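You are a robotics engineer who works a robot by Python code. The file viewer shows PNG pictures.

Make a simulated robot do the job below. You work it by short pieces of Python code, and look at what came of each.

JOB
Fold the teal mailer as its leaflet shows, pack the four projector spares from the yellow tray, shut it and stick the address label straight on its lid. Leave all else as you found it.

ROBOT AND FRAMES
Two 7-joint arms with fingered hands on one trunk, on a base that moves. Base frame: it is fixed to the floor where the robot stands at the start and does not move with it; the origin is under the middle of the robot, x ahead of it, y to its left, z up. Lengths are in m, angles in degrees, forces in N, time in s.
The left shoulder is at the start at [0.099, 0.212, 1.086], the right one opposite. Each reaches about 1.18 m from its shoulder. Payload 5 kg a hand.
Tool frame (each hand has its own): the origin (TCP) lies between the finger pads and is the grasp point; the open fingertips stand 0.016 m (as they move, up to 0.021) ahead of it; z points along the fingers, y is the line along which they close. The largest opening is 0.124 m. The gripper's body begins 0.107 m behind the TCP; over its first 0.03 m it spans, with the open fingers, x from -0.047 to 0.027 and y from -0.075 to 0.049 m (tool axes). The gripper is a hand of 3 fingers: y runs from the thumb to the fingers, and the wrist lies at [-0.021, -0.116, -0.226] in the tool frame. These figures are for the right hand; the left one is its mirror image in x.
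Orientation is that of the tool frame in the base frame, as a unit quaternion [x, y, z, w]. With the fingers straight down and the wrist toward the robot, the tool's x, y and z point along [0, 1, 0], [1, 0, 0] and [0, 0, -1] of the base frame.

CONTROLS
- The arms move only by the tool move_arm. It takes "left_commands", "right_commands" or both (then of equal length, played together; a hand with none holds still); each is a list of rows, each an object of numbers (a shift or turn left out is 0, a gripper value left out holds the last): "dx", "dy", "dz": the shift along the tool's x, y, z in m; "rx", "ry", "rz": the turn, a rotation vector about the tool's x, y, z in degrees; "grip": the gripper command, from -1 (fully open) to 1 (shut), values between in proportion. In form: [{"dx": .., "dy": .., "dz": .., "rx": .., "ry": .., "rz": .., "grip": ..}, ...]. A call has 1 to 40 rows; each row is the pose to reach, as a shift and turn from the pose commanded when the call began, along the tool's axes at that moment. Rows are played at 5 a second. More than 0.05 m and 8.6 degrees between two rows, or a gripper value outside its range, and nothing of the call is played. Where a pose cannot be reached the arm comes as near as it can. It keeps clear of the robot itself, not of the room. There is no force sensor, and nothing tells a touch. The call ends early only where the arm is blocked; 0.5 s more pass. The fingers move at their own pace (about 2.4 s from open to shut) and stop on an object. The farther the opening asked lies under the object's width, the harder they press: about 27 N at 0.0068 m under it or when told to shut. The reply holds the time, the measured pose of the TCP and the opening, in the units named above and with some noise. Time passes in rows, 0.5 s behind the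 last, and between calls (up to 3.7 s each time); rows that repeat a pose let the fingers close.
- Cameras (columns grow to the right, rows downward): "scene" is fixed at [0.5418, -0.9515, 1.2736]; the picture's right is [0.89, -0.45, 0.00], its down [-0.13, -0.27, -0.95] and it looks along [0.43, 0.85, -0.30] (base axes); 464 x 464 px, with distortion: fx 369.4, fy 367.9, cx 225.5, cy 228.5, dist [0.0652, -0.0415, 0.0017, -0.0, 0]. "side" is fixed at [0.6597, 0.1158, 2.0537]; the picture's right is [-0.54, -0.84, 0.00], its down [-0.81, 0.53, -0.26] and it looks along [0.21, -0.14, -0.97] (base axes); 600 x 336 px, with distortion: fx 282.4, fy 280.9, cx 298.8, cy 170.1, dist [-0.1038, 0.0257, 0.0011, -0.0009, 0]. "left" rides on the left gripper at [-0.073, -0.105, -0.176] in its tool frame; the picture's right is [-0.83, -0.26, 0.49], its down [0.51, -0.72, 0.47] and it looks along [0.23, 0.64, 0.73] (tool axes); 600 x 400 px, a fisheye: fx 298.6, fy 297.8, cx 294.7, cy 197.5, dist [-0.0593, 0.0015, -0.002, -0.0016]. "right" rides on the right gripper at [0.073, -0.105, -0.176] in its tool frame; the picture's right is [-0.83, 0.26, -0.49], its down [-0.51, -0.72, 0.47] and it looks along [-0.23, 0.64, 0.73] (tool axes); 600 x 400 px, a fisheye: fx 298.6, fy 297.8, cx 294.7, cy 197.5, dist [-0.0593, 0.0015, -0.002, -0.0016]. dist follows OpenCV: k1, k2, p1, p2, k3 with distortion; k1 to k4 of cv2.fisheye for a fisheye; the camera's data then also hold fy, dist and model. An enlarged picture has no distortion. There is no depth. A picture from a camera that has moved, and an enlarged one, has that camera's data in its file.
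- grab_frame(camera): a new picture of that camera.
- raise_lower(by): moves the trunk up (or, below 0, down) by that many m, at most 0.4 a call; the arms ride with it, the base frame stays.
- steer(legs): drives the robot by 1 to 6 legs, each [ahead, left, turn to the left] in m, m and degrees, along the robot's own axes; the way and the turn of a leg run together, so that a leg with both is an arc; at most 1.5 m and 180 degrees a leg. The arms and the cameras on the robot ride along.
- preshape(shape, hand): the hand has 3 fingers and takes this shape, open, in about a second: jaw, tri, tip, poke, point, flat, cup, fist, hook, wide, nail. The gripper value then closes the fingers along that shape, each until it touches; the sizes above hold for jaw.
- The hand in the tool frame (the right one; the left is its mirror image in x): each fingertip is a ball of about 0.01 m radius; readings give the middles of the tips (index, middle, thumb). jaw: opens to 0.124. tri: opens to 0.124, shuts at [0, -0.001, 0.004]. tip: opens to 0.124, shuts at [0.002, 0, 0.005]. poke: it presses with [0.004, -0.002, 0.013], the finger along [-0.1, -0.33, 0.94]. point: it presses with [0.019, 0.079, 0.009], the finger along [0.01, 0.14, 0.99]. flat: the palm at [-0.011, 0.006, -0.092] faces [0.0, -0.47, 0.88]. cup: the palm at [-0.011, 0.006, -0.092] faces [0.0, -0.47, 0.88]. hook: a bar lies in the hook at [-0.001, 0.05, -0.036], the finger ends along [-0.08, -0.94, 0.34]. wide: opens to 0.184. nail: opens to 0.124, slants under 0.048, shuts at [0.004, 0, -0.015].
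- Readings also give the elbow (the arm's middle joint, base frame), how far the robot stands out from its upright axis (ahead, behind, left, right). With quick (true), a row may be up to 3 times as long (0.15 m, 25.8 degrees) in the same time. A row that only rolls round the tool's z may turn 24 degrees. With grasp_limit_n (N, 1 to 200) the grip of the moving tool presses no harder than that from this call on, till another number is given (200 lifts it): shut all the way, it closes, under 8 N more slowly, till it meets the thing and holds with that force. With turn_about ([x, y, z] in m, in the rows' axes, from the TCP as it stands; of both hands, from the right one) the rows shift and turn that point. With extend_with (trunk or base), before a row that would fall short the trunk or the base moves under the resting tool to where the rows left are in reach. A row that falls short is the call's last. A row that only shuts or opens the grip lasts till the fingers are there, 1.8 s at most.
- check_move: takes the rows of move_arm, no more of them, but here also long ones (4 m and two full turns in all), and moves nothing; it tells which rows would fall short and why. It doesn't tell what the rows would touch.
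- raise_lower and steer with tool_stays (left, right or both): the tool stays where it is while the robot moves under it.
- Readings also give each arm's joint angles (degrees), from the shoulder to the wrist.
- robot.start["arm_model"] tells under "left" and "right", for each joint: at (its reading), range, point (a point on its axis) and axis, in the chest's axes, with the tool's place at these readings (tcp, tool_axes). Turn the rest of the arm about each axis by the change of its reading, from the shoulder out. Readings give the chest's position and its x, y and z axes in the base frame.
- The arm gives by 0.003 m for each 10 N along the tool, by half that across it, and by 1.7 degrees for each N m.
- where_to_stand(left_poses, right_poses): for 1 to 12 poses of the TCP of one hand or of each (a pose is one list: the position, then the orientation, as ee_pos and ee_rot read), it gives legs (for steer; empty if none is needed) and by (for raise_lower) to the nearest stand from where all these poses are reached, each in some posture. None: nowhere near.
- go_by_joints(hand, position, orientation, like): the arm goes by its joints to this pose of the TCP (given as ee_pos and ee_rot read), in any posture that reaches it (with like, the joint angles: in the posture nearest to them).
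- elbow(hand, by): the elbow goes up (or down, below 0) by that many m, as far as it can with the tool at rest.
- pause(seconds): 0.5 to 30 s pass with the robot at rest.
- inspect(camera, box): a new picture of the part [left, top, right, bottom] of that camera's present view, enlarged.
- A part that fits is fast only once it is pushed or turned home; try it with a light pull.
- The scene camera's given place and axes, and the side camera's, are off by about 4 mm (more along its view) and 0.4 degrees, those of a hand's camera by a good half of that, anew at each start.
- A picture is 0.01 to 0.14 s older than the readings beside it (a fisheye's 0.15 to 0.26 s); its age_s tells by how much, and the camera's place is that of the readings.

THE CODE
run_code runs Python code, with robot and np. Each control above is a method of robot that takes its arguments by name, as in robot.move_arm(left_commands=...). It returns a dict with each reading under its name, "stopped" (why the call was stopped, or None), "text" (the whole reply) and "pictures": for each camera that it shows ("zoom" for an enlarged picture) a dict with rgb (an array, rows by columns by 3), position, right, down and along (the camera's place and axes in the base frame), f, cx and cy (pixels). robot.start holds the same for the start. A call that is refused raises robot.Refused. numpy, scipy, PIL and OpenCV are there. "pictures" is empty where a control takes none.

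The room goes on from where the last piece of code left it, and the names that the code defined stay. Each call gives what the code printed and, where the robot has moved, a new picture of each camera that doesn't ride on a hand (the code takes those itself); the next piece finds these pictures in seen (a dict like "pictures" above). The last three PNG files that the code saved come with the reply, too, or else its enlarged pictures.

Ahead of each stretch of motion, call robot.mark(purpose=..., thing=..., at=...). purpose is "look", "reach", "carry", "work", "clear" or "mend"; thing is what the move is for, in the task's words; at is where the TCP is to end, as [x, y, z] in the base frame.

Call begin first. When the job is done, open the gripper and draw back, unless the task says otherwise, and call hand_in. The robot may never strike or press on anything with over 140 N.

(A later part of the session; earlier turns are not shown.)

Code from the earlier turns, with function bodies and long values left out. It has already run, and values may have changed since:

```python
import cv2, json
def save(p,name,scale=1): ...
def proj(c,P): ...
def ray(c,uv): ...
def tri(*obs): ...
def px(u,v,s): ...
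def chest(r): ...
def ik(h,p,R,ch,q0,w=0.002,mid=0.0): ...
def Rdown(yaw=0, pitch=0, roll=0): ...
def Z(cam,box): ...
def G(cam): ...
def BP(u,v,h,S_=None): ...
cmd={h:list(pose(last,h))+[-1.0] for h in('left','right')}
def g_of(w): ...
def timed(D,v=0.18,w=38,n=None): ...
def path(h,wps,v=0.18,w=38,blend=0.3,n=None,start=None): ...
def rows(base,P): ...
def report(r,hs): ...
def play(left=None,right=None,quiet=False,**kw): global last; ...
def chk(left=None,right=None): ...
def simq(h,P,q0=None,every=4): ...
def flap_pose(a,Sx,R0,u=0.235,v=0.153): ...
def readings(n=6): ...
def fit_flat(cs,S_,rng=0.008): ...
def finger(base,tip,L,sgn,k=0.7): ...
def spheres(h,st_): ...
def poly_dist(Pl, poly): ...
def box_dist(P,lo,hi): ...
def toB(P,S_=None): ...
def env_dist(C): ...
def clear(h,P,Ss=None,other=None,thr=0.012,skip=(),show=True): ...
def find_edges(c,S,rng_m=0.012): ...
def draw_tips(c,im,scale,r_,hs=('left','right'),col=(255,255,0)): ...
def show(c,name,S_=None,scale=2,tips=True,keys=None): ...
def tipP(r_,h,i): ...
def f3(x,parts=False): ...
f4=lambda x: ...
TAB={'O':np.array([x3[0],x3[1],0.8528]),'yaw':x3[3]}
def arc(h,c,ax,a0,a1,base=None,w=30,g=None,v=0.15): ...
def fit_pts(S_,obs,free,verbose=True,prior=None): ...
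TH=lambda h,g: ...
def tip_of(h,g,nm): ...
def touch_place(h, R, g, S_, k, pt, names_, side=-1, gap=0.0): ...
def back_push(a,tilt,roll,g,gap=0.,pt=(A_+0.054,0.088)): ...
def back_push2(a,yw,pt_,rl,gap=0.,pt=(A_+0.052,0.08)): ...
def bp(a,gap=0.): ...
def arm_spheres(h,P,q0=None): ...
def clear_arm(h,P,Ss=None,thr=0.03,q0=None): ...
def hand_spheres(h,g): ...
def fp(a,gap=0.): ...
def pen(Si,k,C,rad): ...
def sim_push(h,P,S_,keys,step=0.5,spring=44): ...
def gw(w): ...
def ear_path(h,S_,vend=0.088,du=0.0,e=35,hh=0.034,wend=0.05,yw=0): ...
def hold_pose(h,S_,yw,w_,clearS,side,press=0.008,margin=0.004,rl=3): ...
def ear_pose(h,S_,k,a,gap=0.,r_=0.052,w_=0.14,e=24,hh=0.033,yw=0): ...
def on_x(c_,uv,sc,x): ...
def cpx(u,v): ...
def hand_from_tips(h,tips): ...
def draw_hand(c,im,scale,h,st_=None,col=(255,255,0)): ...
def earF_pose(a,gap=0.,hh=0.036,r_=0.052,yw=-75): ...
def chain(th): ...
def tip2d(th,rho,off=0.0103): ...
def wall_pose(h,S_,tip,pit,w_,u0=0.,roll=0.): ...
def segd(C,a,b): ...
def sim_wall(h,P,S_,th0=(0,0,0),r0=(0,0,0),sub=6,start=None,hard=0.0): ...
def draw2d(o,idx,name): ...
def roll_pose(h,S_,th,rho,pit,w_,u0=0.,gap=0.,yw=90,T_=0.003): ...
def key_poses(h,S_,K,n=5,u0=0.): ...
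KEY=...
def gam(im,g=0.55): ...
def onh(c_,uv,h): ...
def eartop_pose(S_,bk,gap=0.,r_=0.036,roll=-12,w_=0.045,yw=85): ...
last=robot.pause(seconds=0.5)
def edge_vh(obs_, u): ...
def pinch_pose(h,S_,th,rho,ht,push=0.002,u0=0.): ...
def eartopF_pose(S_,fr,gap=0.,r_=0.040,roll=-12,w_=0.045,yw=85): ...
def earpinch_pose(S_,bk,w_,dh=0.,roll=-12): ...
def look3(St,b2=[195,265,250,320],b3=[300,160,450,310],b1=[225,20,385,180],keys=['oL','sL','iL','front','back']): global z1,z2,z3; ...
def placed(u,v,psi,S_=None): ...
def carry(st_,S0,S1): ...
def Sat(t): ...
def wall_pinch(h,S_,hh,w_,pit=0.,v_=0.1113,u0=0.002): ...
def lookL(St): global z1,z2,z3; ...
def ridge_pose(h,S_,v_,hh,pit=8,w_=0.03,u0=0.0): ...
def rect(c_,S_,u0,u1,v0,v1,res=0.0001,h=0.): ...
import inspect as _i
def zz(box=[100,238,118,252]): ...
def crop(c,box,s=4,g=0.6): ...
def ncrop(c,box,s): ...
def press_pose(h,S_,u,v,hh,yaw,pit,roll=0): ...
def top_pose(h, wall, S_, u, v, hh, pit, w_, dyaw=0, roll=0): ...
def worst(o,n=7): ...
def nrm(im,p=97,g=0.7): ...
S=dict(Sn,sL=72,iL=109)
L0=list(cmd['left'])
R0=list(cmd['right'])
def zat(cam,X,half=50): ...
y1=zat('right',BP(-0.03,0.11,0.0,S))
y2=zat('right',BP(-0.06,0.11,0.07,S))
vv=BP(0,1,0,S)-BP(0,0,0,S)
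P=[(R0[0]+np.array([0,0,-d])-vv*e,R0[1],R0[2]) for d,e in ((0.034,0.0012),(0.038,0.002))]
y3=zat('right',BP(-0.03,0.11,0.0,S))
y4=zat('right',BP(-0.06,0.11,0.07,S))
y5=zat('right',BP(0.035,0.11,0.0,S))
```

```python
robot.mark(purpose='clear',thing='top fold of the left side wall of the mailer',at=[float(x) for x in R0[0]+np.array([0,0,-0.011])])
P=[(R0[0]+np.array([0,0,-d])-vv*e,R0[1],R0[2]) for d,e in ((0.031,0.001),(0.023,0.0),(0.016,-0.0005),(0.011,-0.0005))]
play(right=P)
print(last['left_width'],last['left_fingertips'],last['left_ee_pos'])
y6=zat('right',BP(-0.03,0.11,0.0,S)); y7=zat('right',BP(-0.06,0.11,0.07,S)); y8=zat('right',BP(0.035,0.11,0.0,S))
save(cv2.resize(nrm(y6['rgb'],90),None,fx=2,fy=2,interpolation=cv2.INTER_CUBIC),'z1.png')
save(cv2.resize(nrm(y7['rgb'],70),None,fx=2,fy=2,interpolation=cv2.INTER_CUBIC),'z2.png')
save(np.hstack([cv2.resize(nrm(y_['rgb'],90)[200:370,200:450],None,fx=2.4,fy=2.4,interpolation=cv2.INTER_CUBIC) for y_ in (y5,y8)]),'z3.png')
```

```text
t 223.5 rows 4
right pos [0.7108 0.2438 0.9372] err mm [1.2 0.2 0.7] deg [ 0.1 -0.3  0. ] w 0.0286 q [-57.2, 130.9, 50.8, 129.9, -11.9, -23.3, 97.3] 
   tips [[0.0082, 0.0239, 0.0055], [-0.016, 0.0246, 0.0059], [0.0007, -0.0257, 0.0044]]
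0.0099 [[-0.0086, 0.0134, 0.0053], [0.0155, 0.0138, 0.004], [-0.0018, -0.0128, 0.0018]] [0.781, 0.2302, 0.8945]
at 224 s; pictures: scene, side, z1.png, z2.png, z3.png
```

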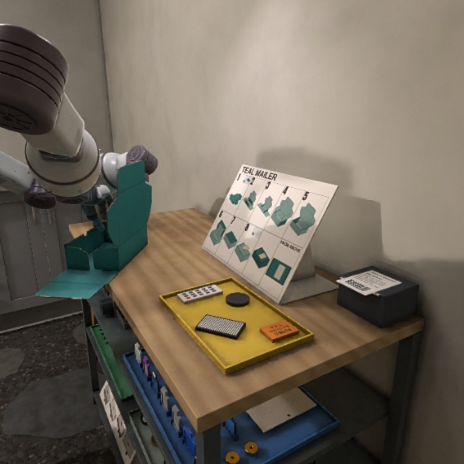

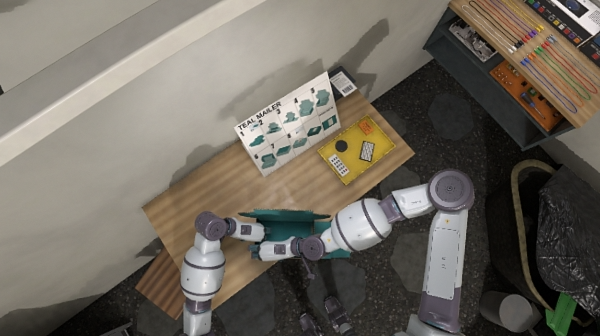

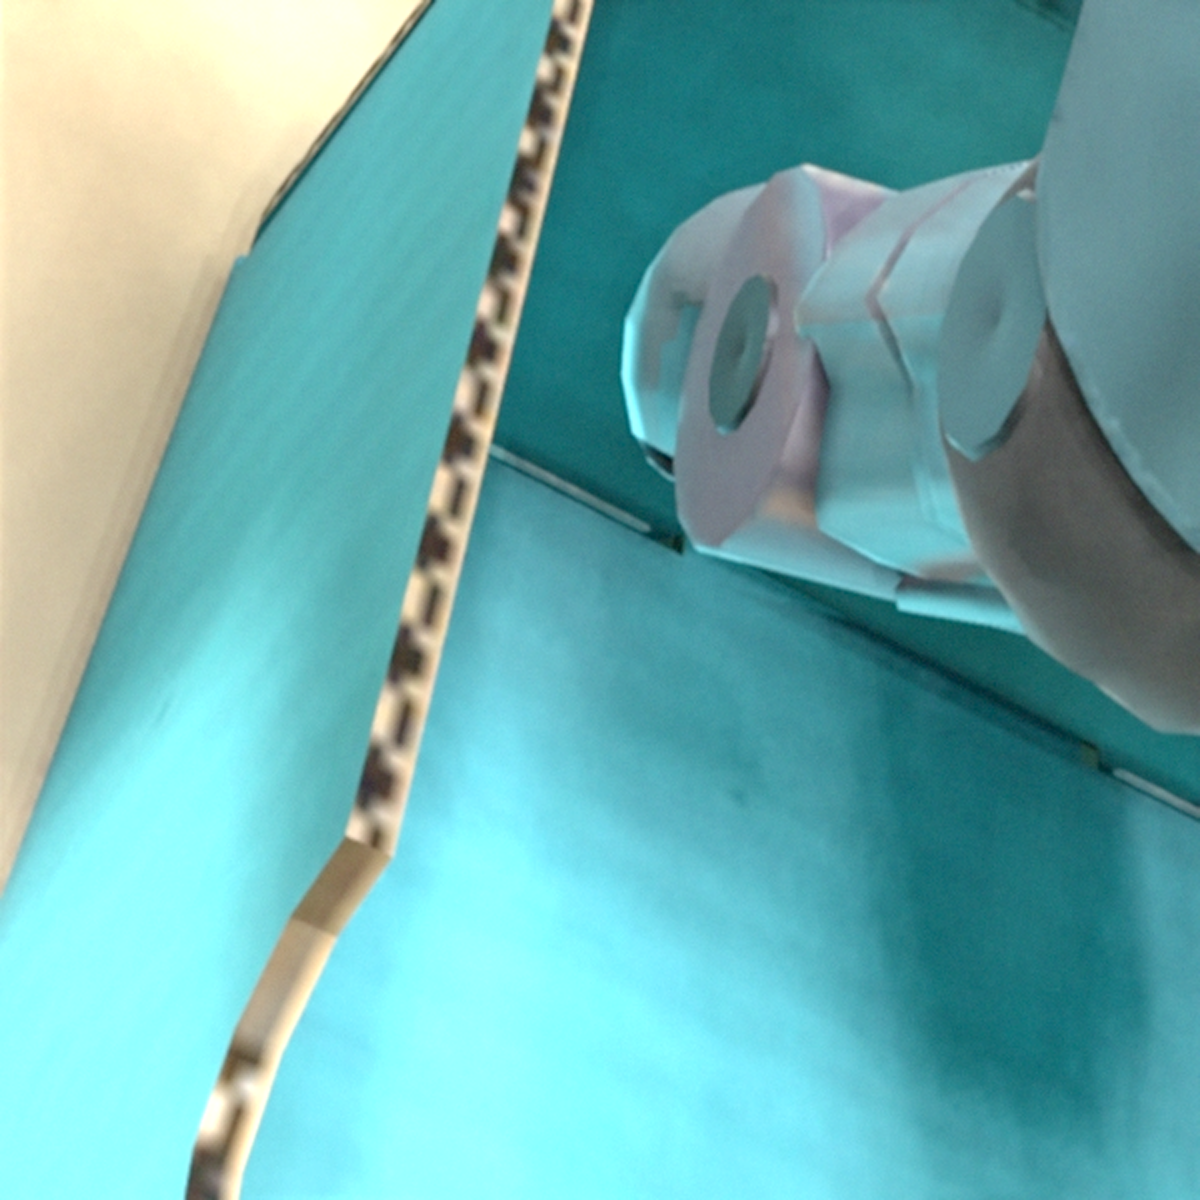

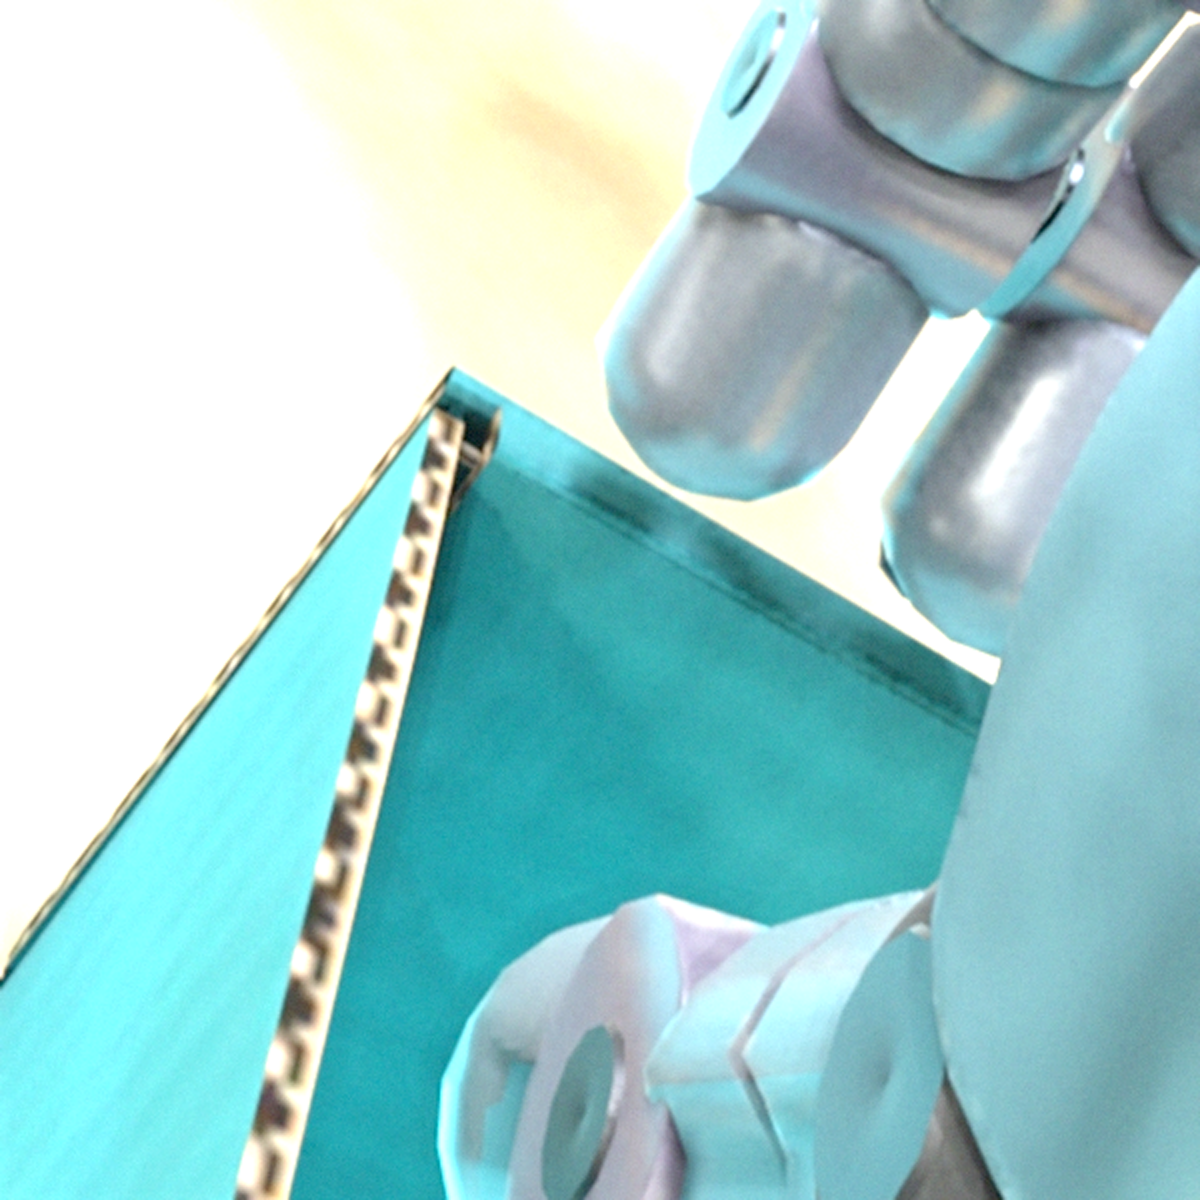

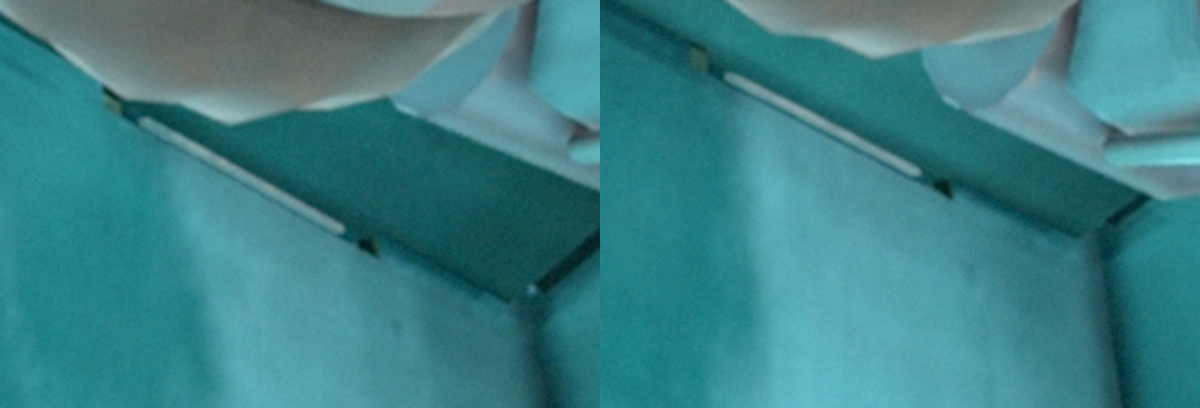

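```python
robot.mark(purpose='clear',thing='left side wall of the mailer',at=[float(x) for x in cmd['left'][0]])
Lc=list(cmd['left'])
play(left=[(Lc[0],Lc[1],gw(0.032))],grasp_limit_n=40)
print(last['left_width'])
```

```text
t 225.0 rows 1
left pos [0.7809 0.2301 0.8942] err mm [0.2 0.2 1.6] deg [-0.3  0.  -0.1] w 0.0322 q [70.3, 21.7, -45.5, 91.0, 86.9, -97.8, -68.3] 
   tips [[-0.0078, 0.0262, 0.0051], [0.0155, 0.0251, 0.0049], [0.0001, -0.026, 0.0041]]
0.0322
at 225 s; pictures: scene, side
```

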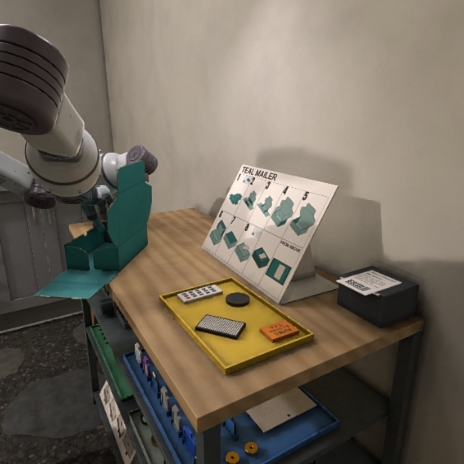

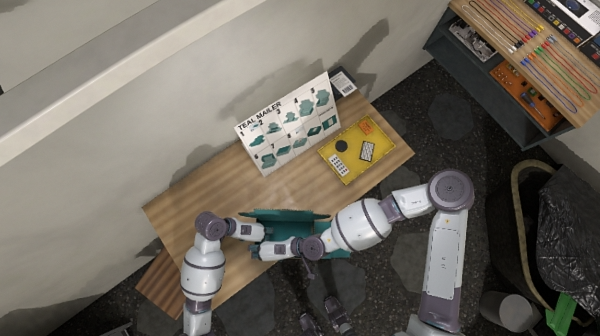

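```python
y6=zat('right',BP(-0.01,0.11,0.0,S),60); y7=zat('right',BP(-0.06,0.11,0.07,S))
save(cv2.resize(nrm(y6['rgb'],90),None,fx=2,fy=2,interpolation=cv2.INTER_CUBIC),'z1.png')
save(cv2.resize(nrm(y7['rgb'],70),None,fx=2,fy=2,interpolation=cv2.INTER_CUBIC),'z2.png')
```

```text
at 225 s; pictures: z1.png, z2.png
```

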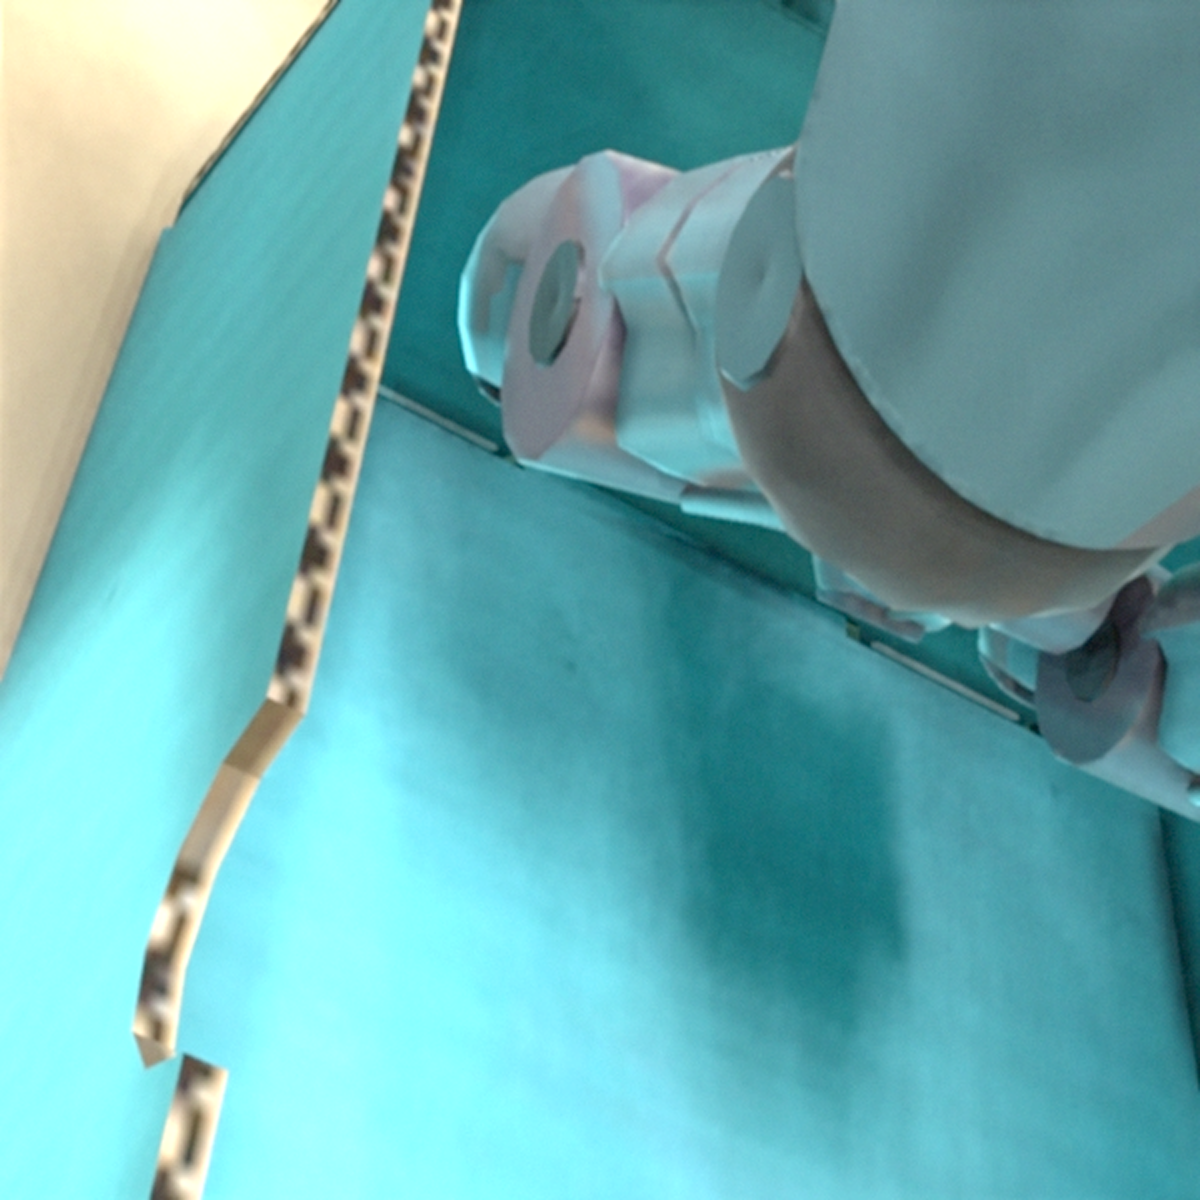

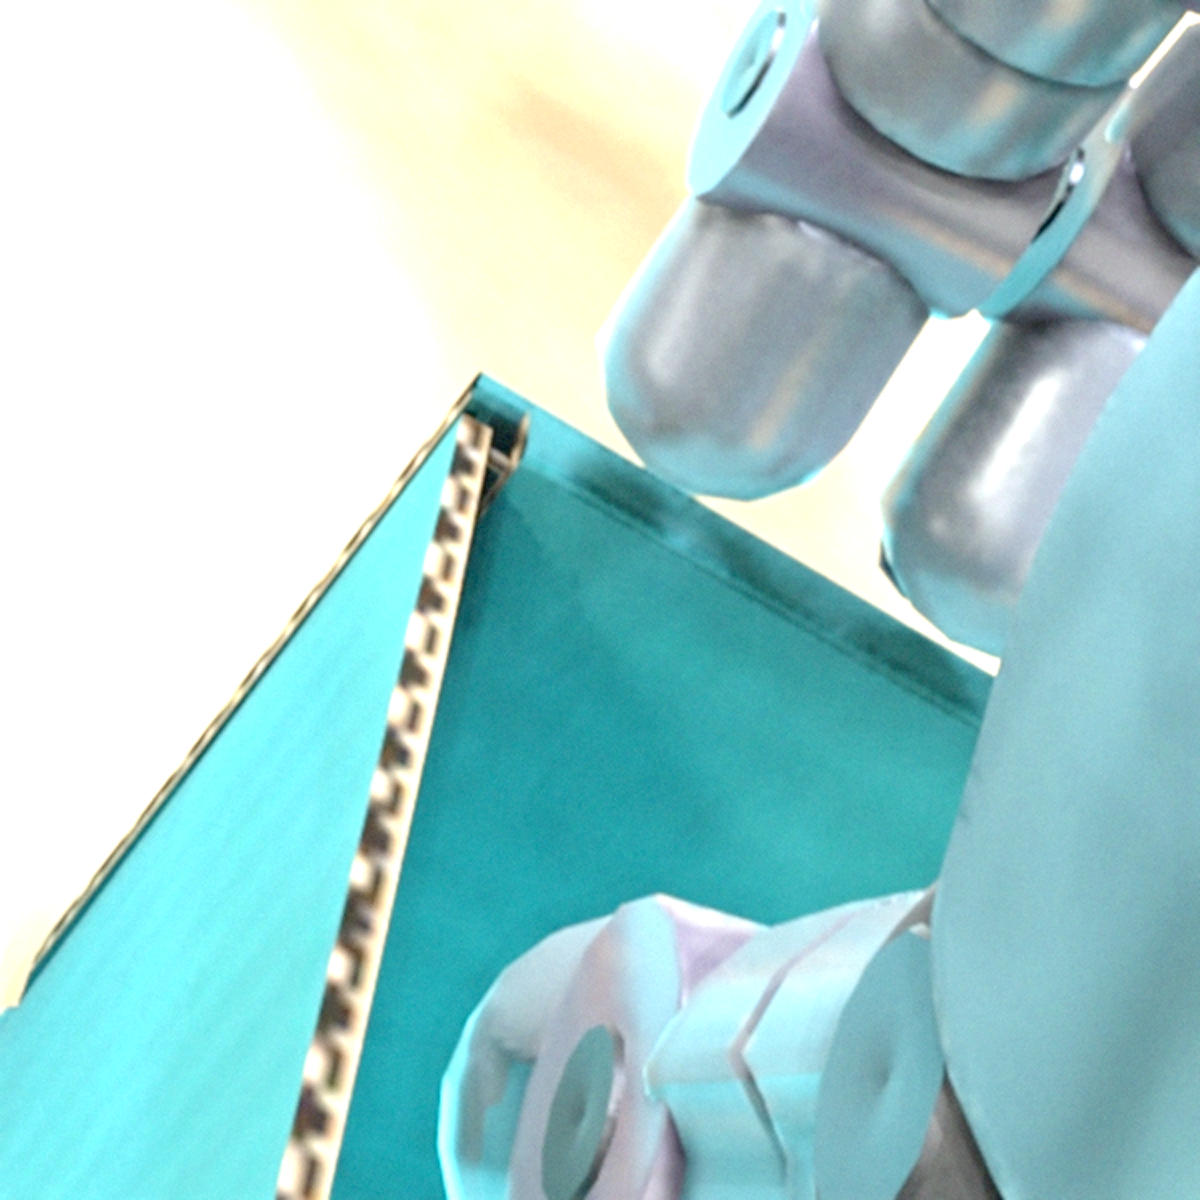

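```python
sd=Z('side',[225,180,365,310]); sc=Z('scene',[20,150,180,310])
S.update(oL=90,sL=89,iL=91)
show(sd,'sd.png',None,2,tips=False); show(sc,'sc.png',None,2,tips=False)
```

```text
at 225 s; pictures: sd.png, sc.png
```

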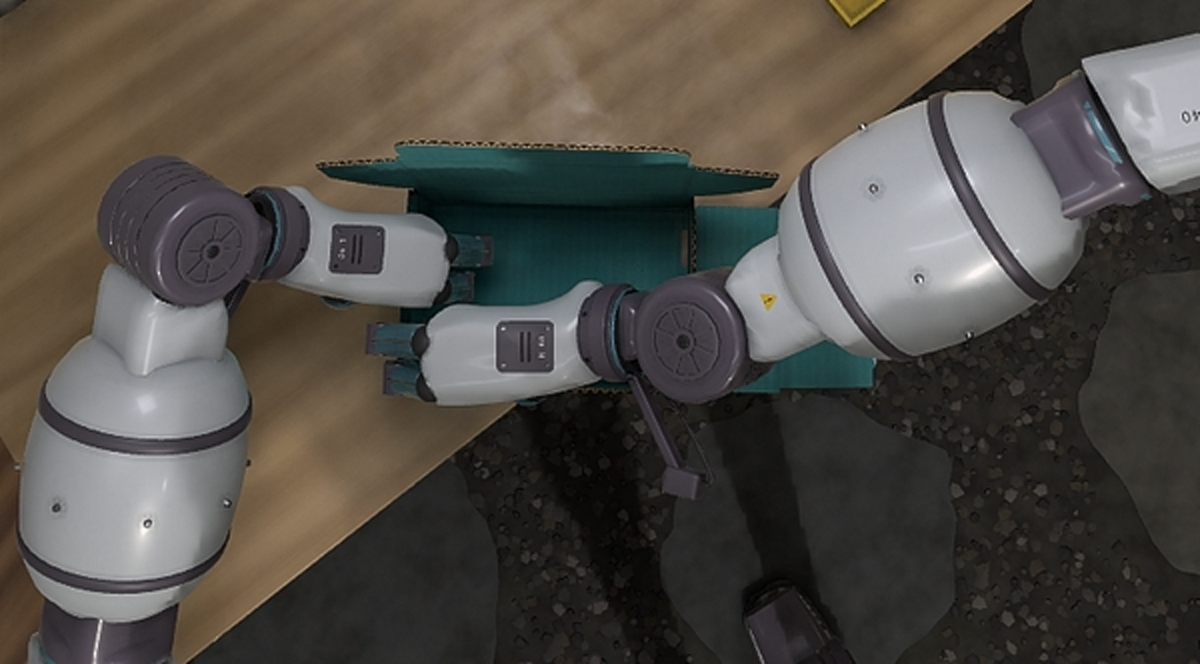

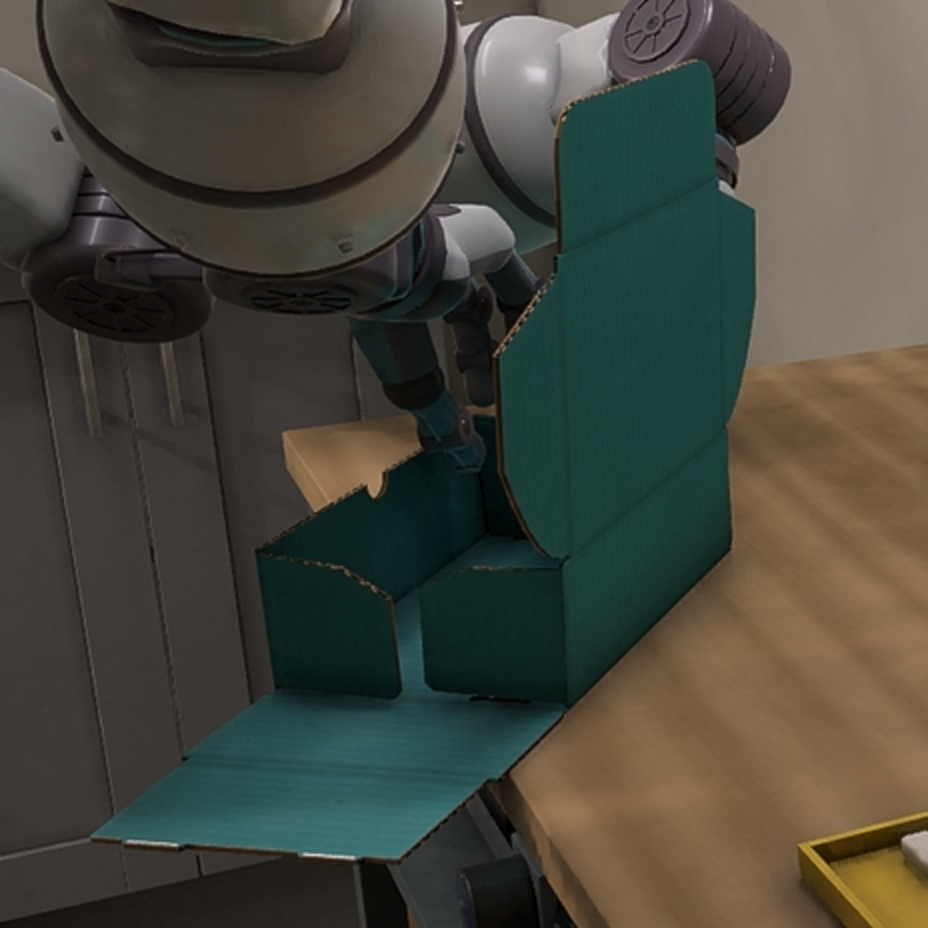

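```python
obs=[(y7,2,(475,421),'front',(-0.1458,0.1125,-0.001)),(y6,2,(286,705),'front',(-0.1458,0.012,-0.001)),(y6,2,(205,1062),'front',(-0.1458,-0.012,-0.001)),
     (y7,2,(481,377),'oL',(-0.0748,0.1888,-0.001)),
     (sc,2,(93,836),'iR',(-0.0678,-0.2654,0)),(sc,2,(401,860),'iR',(0.0678,-0.2654,0)),(sc,2,(258,551),'front',(-0.1458,-0.1125,-0.001)),
     (sd,2,(871,387),'iR',(-0.0678,-0.2654,0)),(sd,2,(778,392),'oR',(-0.0748,-0.1888,0)),(sc,2,(566,559),'back',(0.1461,-0.1125,-0.001)),(sc,2,(727,428),'back',(0.1461,0.1125,-0.002)),
     (sd,2,(317,165),'fL',(0.2618,0.1675,-0.001)),(sd,2,(778,175),'fR',(0.2618,-0.1675,-0.001)),(sc,2,(496,357),'fR',(0.2618,-0.1675,-0.001))]
S=fit_pts(dict(S),obs,['x','y','yaw','back','lid','front'])
def holdpose(S_,u=0.0,v=0.046,h=0.0087,w_=0.045,dy=-85,roll=-3): return (BP(u,v,h,S_),Rdown(S_['yaw']+dy,0.8,roll),gw(w_))
for roll in (-3,3):
    st=holdpose(S,roll=roll); C,rad,nm=spheres('left',st); print(roll,[toB(C[nm.index(k)],S).round(4) for k in ('idxT','midT','thT')])
sweep=[dict(S,oR=90,sR=a,iR=b) for a,b in ((18,16),(30,28),(30,50),(36,60),(36,75),(36,88),(45,96),(60,97))]
for v in (0.04,0.046,0.052):
  for w_ in (0.03,0.045):
    st=holdpose(S,v=v,w_=w_,roll=-3)
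    print(v,w_,worst(clear('left',[st]*len(sweep),sweep,thr=0.04,skip=('base','table'),show=False),7))
```

```text
{'x': 0.7065, 'y': 0.1436, 'yaw': -35.1, 'back': 87.1, 'lid': 0.1, 'front': 89.8} res mm [1.1 0.9 3.6 1.2 0.3 1.1 0.8 1.6 1.3 4.8 2.  1.4 1.5 1.1]
-3 [array([-0.0059,  0.013 ,  0.0051]), array([0.0185, 0.0151, 0.0038]), array([-0.0031,  0.0792,  0.005 ])]
3 [array([-0.0054,  0.013 ,  0.0042]), array([0.019 , 0.0151, 0.0055]), array([-0.0027,  0.0792,  0.005 ])]
0.04 0.03 iL/th1 7@0, sL/th1 7@0, oL/th1 13@0, iL/th2 13@0, sL/th2 14@0, eBL/th1 14@0, eFL/th1 15@0
0.04 0.045 iL/th1 3@0, sL/th1 4@0, iL/th2 8@0, oL/th1 10@0, sL/th2 10@0, eBL/th1 11@0, eFL/th1 12@0
0.046 0.03 iL/th1 1@0, sL/th1 2@0, oL/th1 7@0, iL/th2 7@0, sL/th2 8@0, eBL/th1 9@0, eFL/th1 9@0
0.046 0.045 iL/th1 -3@0, sL/th1 -2@0, iL/th2 2@0, oL/th1 4@0, sL/th2 5@0, eBL/th1 6@0, eFL/th2 7@0
0.052 0.03 iL/th1 -5@0, sL/th1 -4@0, oL/th1 1@0, iL/th2 1@0, sL/th2 2@0, eBL/th1 4@0, eFL/th1 4@0
0.052 0.045 iL/th1 -9@0, sL/th1 -8@0, iL/th2 -4@0, oL/th1 -2@0, sL/th2 -1@0, eFL/th2 1@0, eBL/th1 1@0
at 225 s; pictures: none, as the robot has not moved
```

```python
for v in (0.028,0.034):
  for w_ in (0.035,0.045):
    st=holdpose(S,v=v,w_=w_,roll=-1)
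    o=clear('left',[st]*len(sweep),sweep,thr=0.05,skip=('base','table','oL','sL','eBL','eFL'),show=False)
    print(v,w_,worst(o,7))
holdL=holdpose(S,u=-0.004,v=0.032,w_=0.04,roll=-0.5)
C,rad,nm=spheres('left',holdL); print([toB(C[nm.index(k)],S).round(4) for k in ('idxT','midT','thT')])
DR=key_poses('right',S,KEY)
print(len(DR),toB(DR[0][0],S).round(3),toB(DR[32][0],S).round(3))
print(worst(clear('right',DR,None,other=[holdL],thr=0.04,show=False)))
print(worst(clear('right',DR,S,thr=0.03,skip=('iR','sR','oR'),show=False)))
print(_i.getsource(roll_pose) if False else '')
```

```text
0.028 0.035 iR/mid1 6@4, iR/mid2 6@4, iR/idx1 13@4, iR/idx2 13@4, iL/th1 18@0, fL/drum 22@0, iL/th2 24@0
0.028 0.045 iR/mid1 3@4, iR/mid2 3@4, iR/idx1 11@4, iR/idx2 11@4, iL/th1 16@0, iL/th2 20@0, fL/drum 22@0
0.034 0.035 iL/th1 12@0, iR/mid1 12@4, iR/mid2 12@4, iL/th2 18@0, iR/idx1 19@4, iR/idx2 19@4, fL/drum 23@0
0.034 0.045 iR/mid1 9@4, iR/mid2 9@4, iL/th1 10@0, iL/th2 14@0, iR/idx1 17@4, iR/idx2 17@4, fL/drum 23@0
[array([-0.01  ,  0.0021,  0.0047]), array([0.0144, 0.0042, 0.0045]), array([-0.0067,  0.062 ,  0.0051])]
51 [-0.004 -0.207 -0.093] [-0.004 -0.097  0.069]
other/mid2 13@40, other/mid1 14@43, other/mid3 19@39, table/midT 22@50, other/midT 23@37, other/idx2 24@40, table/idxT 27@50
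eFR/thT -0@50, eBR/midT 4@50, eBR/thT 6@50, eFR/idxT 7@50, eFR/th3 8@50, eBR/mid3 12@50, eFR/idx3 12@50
at 225 s; pictures: none, as the robot has not moved
```

```python
ls=Z('scene',[330,250,430,350]); lt=Z('side',[300,50,400,106]); tr=Z('side',[300,105,410,195])
show(ls,'ls.png',None,2,tips=False); show(lt,'lt.png',None,2,tips=False); show(tr,'tr.png',None,2,tips=False)
```

```text
at 225 s; pictures: ls.png, lt.png, tr.png
```

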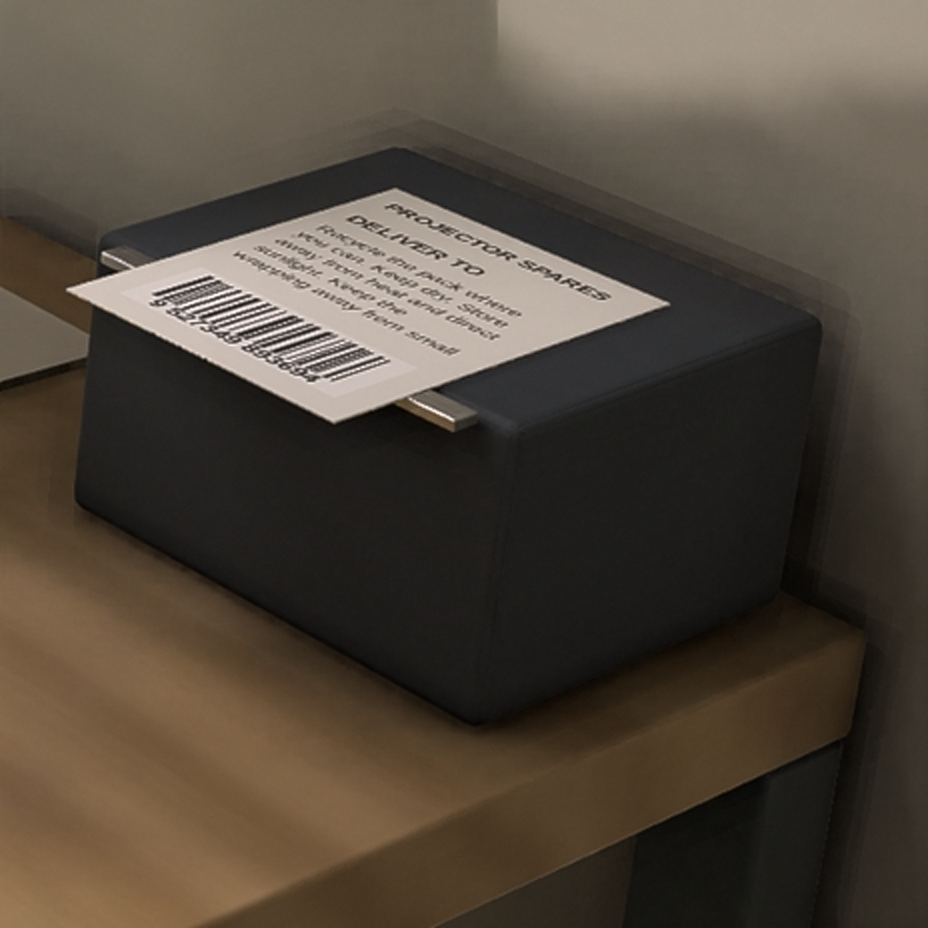

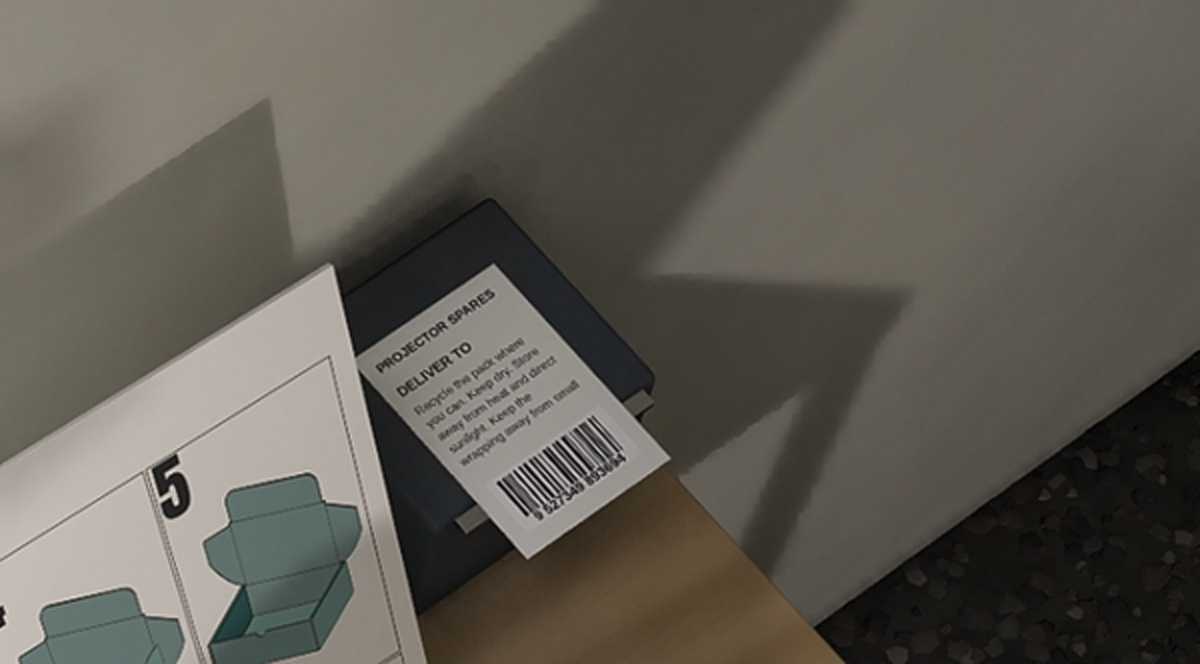

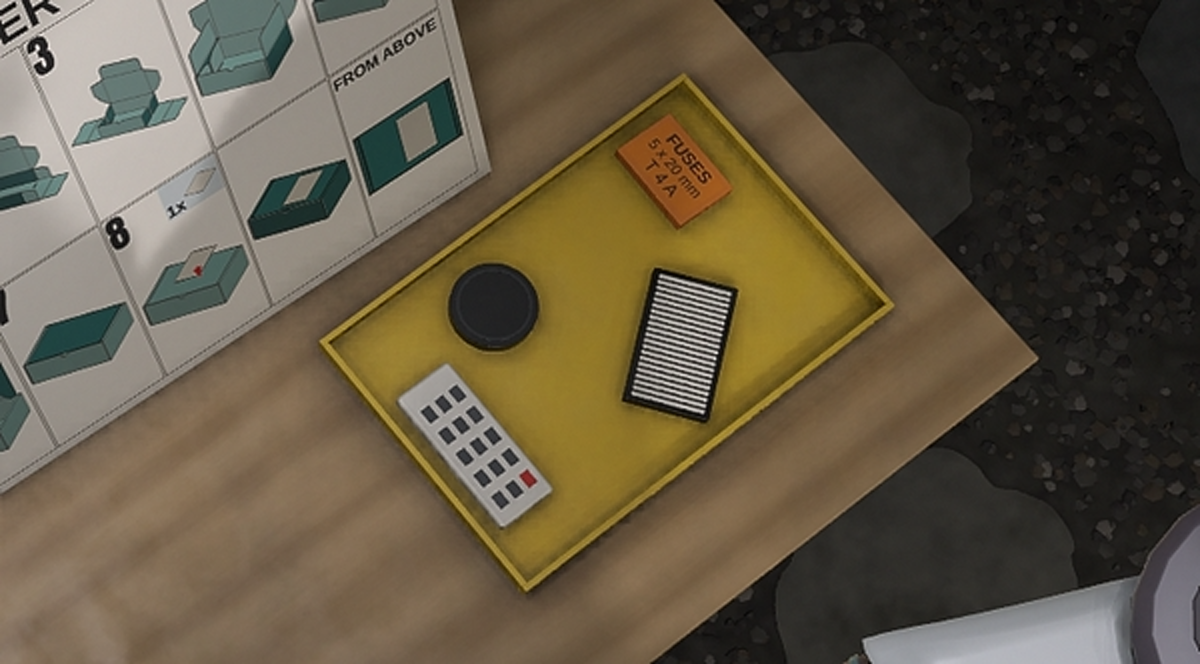

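```python
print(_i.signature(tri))
def tri2(c1,p1,c2,p2,s=2):
    o1,d1=np.array(c1['position']),np.array(ray(c1,px(*p1,s))); o2,d2=np.array(c2['position']),np.array(ray(c2,px(*p2,s)))
    if d1.ndim>1: d1=d1[-1]; d2=d2[-1]
    d1=d1/np.linalg.norm(d1); d2=d2/np.linalg.norm(d2)
    t=np.linalg.lstsq(np.c_[d1,-d2],o2-o1,rcond=None)[0]; A=o1+t[0]*d1; B=o2+t[1]*d2
    return (A+B)/2,np.linalg.norm(A-B)
LB={}
for k,p1,p2 in (('FL',(66,290),(528,559)),('FR',(333,423),(670,458)),('BR',(670,303),(494,264)),('BL',(395,188),(357,358)),('barR',(457,420),(653,405)),('barL',(101,253),(466,533)),('dispBR',(822,318),(490,198))):
    X,e=tri2(ls,p1,lt,p2); LB[k]=X; print(k,X.round(4),round(e,4),toB(X,TAB).round(4))
print(np.linalg.norm(LB['FL']-LB['FR']),np.linalg.norm(LB['BR']-LB['FR']))
ch=chest(last)
fe=(LB['FL']+LB['FR'])/2
for yaw in (-25,-10,5):
  for kind in ('up','down'):
    z=np.array([np.cos(np.radians(yaw)),np.sin(np.radians(yaw)),0]); y=np.array([0,0,-1.0 if kind=='up' else 1.0]); R=np.c_[np.cross(y,z),y,z]
    q,e,er,pts=ik('right',fe+np.array([0.008,0,0]),R,ch,np.array([40,30,-20,60,-100 if kind=='up' else 60,0,0.]),w=0.004); print(yaw,kind,q.round(0),round(e,4),round(er,1),pts[3].round(2))
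```

```text
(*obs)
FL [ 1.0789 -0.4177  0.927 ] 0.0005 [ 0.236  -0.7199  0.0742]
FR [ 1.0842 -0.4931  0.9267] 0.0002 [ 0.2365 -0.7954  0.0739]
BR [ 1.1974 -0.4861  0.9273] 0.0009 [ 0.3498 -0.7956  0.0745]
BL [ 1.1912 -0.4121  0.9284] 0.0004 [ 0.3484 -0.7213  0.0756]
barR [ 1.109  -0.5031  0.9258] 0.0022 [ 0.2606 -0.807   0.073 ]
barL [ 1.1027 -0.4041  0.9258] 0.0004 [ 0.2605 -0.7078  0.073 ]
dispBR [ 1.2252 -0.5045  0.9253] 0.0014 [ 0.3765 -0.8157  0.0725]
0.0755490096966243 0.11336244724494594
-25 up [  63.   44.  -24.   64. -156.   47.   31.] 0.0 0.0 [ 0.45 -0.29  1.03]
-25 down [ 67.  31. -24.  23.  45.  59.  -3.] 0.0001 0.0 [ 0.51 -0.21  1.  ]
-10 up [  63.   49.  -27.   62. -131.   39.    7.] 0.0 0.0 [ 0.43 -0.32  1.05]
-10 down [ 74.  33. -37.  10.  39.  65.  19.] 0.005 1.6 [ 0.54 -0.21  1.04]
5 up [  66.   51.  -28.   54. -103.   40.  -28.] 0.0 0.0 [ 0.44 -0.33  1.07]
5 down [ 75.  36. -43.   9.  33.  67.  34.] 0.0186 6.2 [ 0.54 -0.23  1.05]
at 225 s; pictures: none, as the robot has not moved
```

```python
holdL=holdpose(S,u=-0.004,v=0.033,w_=0.038,roll=-0.5)
ya=S['yaw']+90
undR=(DR[0][0]+np.array([0,0,-0.012]),DR[0][1],DR[0][2])
WR=[(BP(-0.05,0.05,0.135,S),Rdown(ya,25,0),gw(0.03)),(BP(-0.035,-0.16,0.14,S),Rdown(ya,22,0),gw(0.03)),(BP(-0.01,-0.335,0.06,S),Rdown(ya,35,0),gw(0.035)),(BP(-0.004,-0.335,-0.085,S),Rdown(ya,55,0),gw(0.045)),undR]
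PR=path('right',WR,v=0.22,w=36,blend=0.45)
Lc=cmd['left']; b0=toB(Lc[0],S); print(b0)
WL=[(BP(b0[0]-0.003,b0[1],0.108,S),Lc[1],gw(0.034)),(BP(0.0,0.04,0.112,S),holdL[1],gw(0.038)),(holdL[0]+np.array([0,0,0.03]),holdL[1],holdL[2]),holdL]
PL=path('left',WL,v=0.13,w=30,blend=0.35); PL=[tuple(Lc)]*2+PL
print(len(PR),len(PL))
n=max(len(PR),len(PL)); PRx=PR+[PR[-1]]*(n-len(PR)); PLx=PL+[PL[-1]]*(n-len(PL))
print(worst(clear('right',PRx,S,other=PLx,thr=0.04,show=False),10))
print(worst(clear('left',PL,S,thr=0.03,skip=('base','table'),show=False),10))
simq('right',PR,every=3); chk(left=PL,right=PR)
```

```text
[0.011  0.1133 0.0398]
18 13
iR/mid1 8@15, other/mid1 9@0, other/mid2 9@0, iR/mid2 10@15, other/mid3 13@1, iR/palm 14@17, front/thT 16@0, other/midT 18@1, iR/idx1 18@15, iR/idx2 20@15
iL/midT 10@0, sL/midT 10@3, iL/idxT 11@0, sL/idxT 11@3, iL/th1 12@12, sL/th1 12@11, oL/thT 14@0, sL/thT 14@3, eBL/midT 15@0, eBL/idxT 15@0
0 [0.704 0.233 0.954] [-54. 130.  49. 132. -10. -23.  97.] 0.0 0.0 elbow [ 0.53 -0.32  1.33]
3 [0.647 0.135 0.99 ] [-35. 115.  32. 141.  -6. -16.  89.] 0.0 0.0 elbow [ 0.4  -0.4   1.36]
6 [0.583 0.025 0.981] [ 20. 102. -28. 143.  -9.   0.  80.] 0.0001 0.0 elbow [ 0.24 -0.44  1.36]
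9 [ 0.528 -0.08   0.934] [ 68. 107. -89. 134.  17.  24.  39.] 0.0 0.0 elbow [ 0.13 -0.44  1.35]
12 [ 0.508 -0.127  0.826] [  68.   95. -108.  114.   34.   53.   12.] 0.0 0.0 elbow [ 0.19 -0.45  1.28]
15 [ 0.56  -0.058  0.754] [  63.   76. -108.  102.   44.   66.    1.] 0.0 0.0 elbow [ 0.29 -0.43  1.16]
17 [ 0.584 -0.024  0.748] [  63.   72. -107.  100.   46.   65.   -1.] 0.0 0.0 elbow [ 0.31 -0.41  1.13]
every row is in reach
left fingertips at the last pose, as now bent (base frame): [[0.702, 0.155, 0.859], [0.723, 0.144, 0.858], [0.735, 0.196, 0.86]]
right fingertips at the last pose, as now bent (base frame): [[0.587, -0.006, 0.767], [0.606, -0.019, 0.767], [0.579, -0.031, 0.723]]
at 225 s; pictures: scene, side
```

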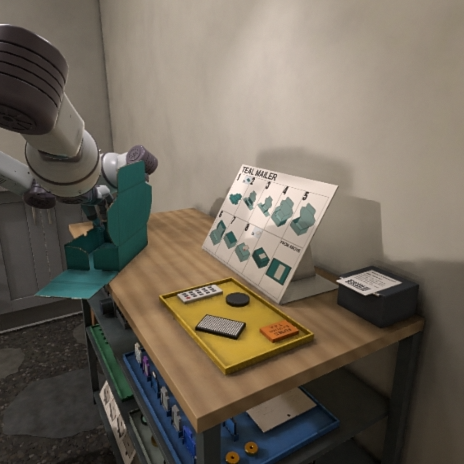

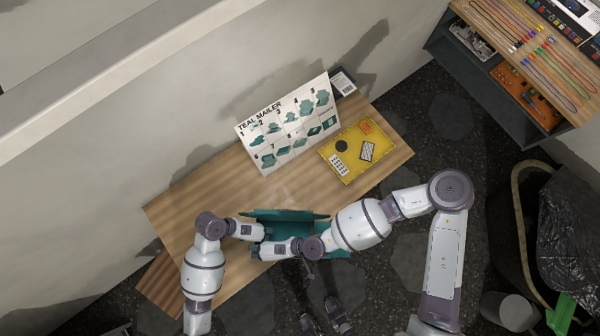

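```python
def qtrace(h,P,q0=None):
    q=np.array(q0 if q0 is not None else last[h+'_joint angles']); ch=chest(last); Q=[]; E=[]
    for p,R,g in P:
        q,e,er,pts=ik(h,p,R,ch,q,w=0.004); Q.append(q); E.append(e)
    return np.array(Q),np.array(E)
for pa,pb,dy in ((14,25,0),(8,20,0),(14,28,-15),(8,25,-15),(14,28,10)):
    WRv=[(BP(-0.05,0.05,0.135,S),Rdown(ya+dy*0.3,21,0),gw(0.03)),(BP(-0.025,-0.16,0.14,S),Rdown(ya+dy,pa,0),gw(0.03)),(BP(0.0,-0.335,0.06,S),Rdown(ya+dy,pb,0),gw(0.035)),(BP(-0.004,-0.335,-0.095,S),Rdown(ya,52,0),gw(0.045)),undR]
    P=path('right',WRv,v=0.22,w=36,blend=0.45); Q,E=qtrace('right',P)
    print(pa,pb,dy,len(P),'j6',Q[:,5].round(0),'end',Q[-1].round(0),'maxstep',np.abs(np.diff(Q,axis=0)).max().round(0),E.max().round(4))
```

```text
14 25 0 18 j6 [-23. -22. -19. -16. -12.  -7.  -2.   4.  10.  17.  26.  36.  47.  57.  63.  63.  64.  64.] end [  57.   72. -100.  100.   44.   64.    1.] maxstep 22.0 0.0
8 20 0 19 j6 [-23. -22. -19. -16. -13.  -9.  -5.  -0.   5.  11.  19.  28.  38.  48.  58.  63.  63.  63.  64.] end [ 56.  73. -98. 100.  43.  64.   1.] maxstep 20.0 0.0
14 28 -15 18 j6 [-26. -28. -29. -28. -21. -15. -11.  -7.  -5. -21. -37. -51. -62. -77. -83. -84. -86. -86.] end [ -66.  133.   -0.  107. -103.  -86.  163.] maxstep 68.0 0.0243
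8 25 -15 19 j6 [-25. -28. -28. -27. -23. -17. -13.  -9.  -6.  -2.   9.  20.  30.  45.  59.  67.  69.  71.  71.] end [  82.   68. -131.  100.   54.   71.   -6.] maxstep 35.0 0.0119
14 28 10 18 j6 [-22. -18. -13.  -8.  -3.   2.   8.  14.  20.  28.  35.  43.  50.  58.  61.  61.  60.  60.] end [ 40.  72. -79. 100.  37.  60.   6.] maxstep 18.0 0.0
at 225 s; pictures: none, as the robot has not moved
```

```python
WR=[(BP(-0.05,0.05,0.135,S),Rdown(ya,25,0),gw(0.03)),(BP(-0.03,-0.16,0.135,S),Rdown(ya,24,0),gw(0.03)),(BP(-0.004,-0.335,0.05,S),Rdown(ya,36,0),gw(0.04)),(BP(-0.004,-0.335,-0.10,S),Rdown(ya,56,0),gw(0.05)),undR]
PR=path('right',WR,v=0.22,w=36,blend=0.45); Q,E=qtrace('right',PR); print(Q[-1].round(0))
print(worst(clear('right',PR,S,thr=0.04,show=False),6)); clear_arm('right',PR,S)
PSEQ=[((90,36,88),0.059),((90,40,93),0.057),((90,45,96),0.054),((90,52,97),0.051),((90,60,99),0.046),((90,67,102),0.041),((90,73,106),0.036)]
PP2=[pinch_pose('right',S,th,0.044,ht,0.002,0.0) for th,ht in PSEQ]
RO=timed([undR]+DR[:33],v=0.085)
Q2,E2=qtrace('right',RO+PP2,Q[-1]); print(len(RO)); print(Q2[::4].round(0),E2.max(),np.abs(np.diff(Q2,axis=0)).max())
clear_arm('right',RO+PP2,S,q0=Q[-1])
print(worst(clear('right',PP2,None,other=[holdL],thr=0.04,show=False)))
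chk(right=PR+RO+PP2)
```

```text
[  60.   72. -104.  100.   45.   65.    0.]
iR/mid1 9@17, iR/palm 14@17, iR/mid2 15@15, front/thT 16@0, iR/idx1 19@17, front/th3 21@0
right arm: 
20
[[  61.   73. -104.  102.   45.   64.    0.]
 [  63.   81. -103.  110.   44.   61.    3.]
 [  67.   88. -100.  119.   43.   53.    6.]
 [  72.   92.  -95.  128.   44.   35.   11.]
 [  78.   87.  -89.  134.   48.    9.   14.]
 [  98.   74.  -95.  135.   64.  -37.   12.]
 [ 101.   68.  -97.  133.   67.  -51.   14.]] 2.515186781103813e-05 29.08668988328173
right arm: 
other/mid1 6@3, other/mid2 6@3, other/idx1 22@3, other/idx2 22@3, other/mid3 22@1, table/midT 24@6, other/palm 27@5
every row is in reach
right fingertips at the last pose, as now bent (base frame): [[0.647, 0.08, 0.882], [0.667, 0.067, 0.882], [0.625, 0.035, 0.89]]
at 225 s; pictures: scene, side
```

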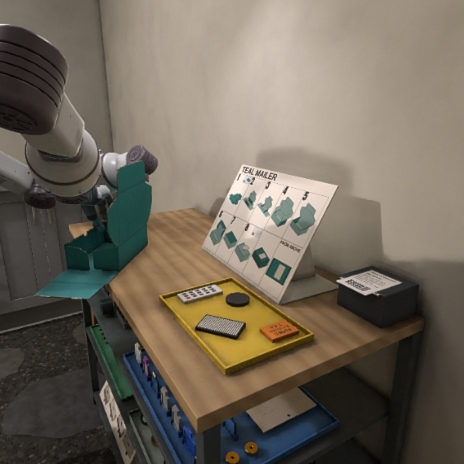

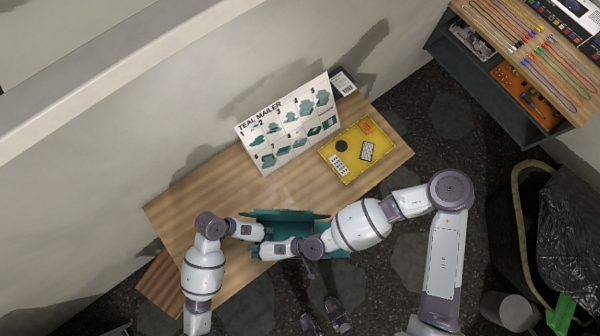

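```python
robot.mark(purpose='reach',thing='right side panel of the mailer',at=[float(x) for x in undR[0]])
play(left=PL,right=PR,grasp_limit_n=40)
print(last['right_elbow'])
sd=Z('side',[225,180,365,310]); sc=Z('scene',[20,150,180,310])
show(sd,'sd.png',S,2); show(sc,'sc.png',S,2)
```

```text
t 230.4 rows 18
left pos [0.7207 0.172  0.8697] err mm [-1.5 -0.9  8.2] deg [ 0.2 -0.5 -0.2] w 0.039 q [66.4, 19.8, -49.7, 98.6, 80.4, -92.8, -58.7] 
   tips [[-0.0079, 0.0278, 0.0044], [0.0149, 0.0283, 0.0046], [0.0001, -0.0296, 0.0028]]
right pos [ 0.5824 -0.0238  0.7473] err mm [-1.6 -0.  -0.3] deg [0.1 0.1 0.4] w 0.0489 q [49.5, 72.6, -90.8, 99.8, 40.7, 62.6, 3.5] 
   tips [[0.0078, 0.0338, 0.0044], [-0.016, 0.0347, 0.0044], [-0.0006, -0.0362, 0.005]]
[0.279, -0.4153, 1.1214]
at 230 s; pictures: scene, side, sd.png, sc.png
```

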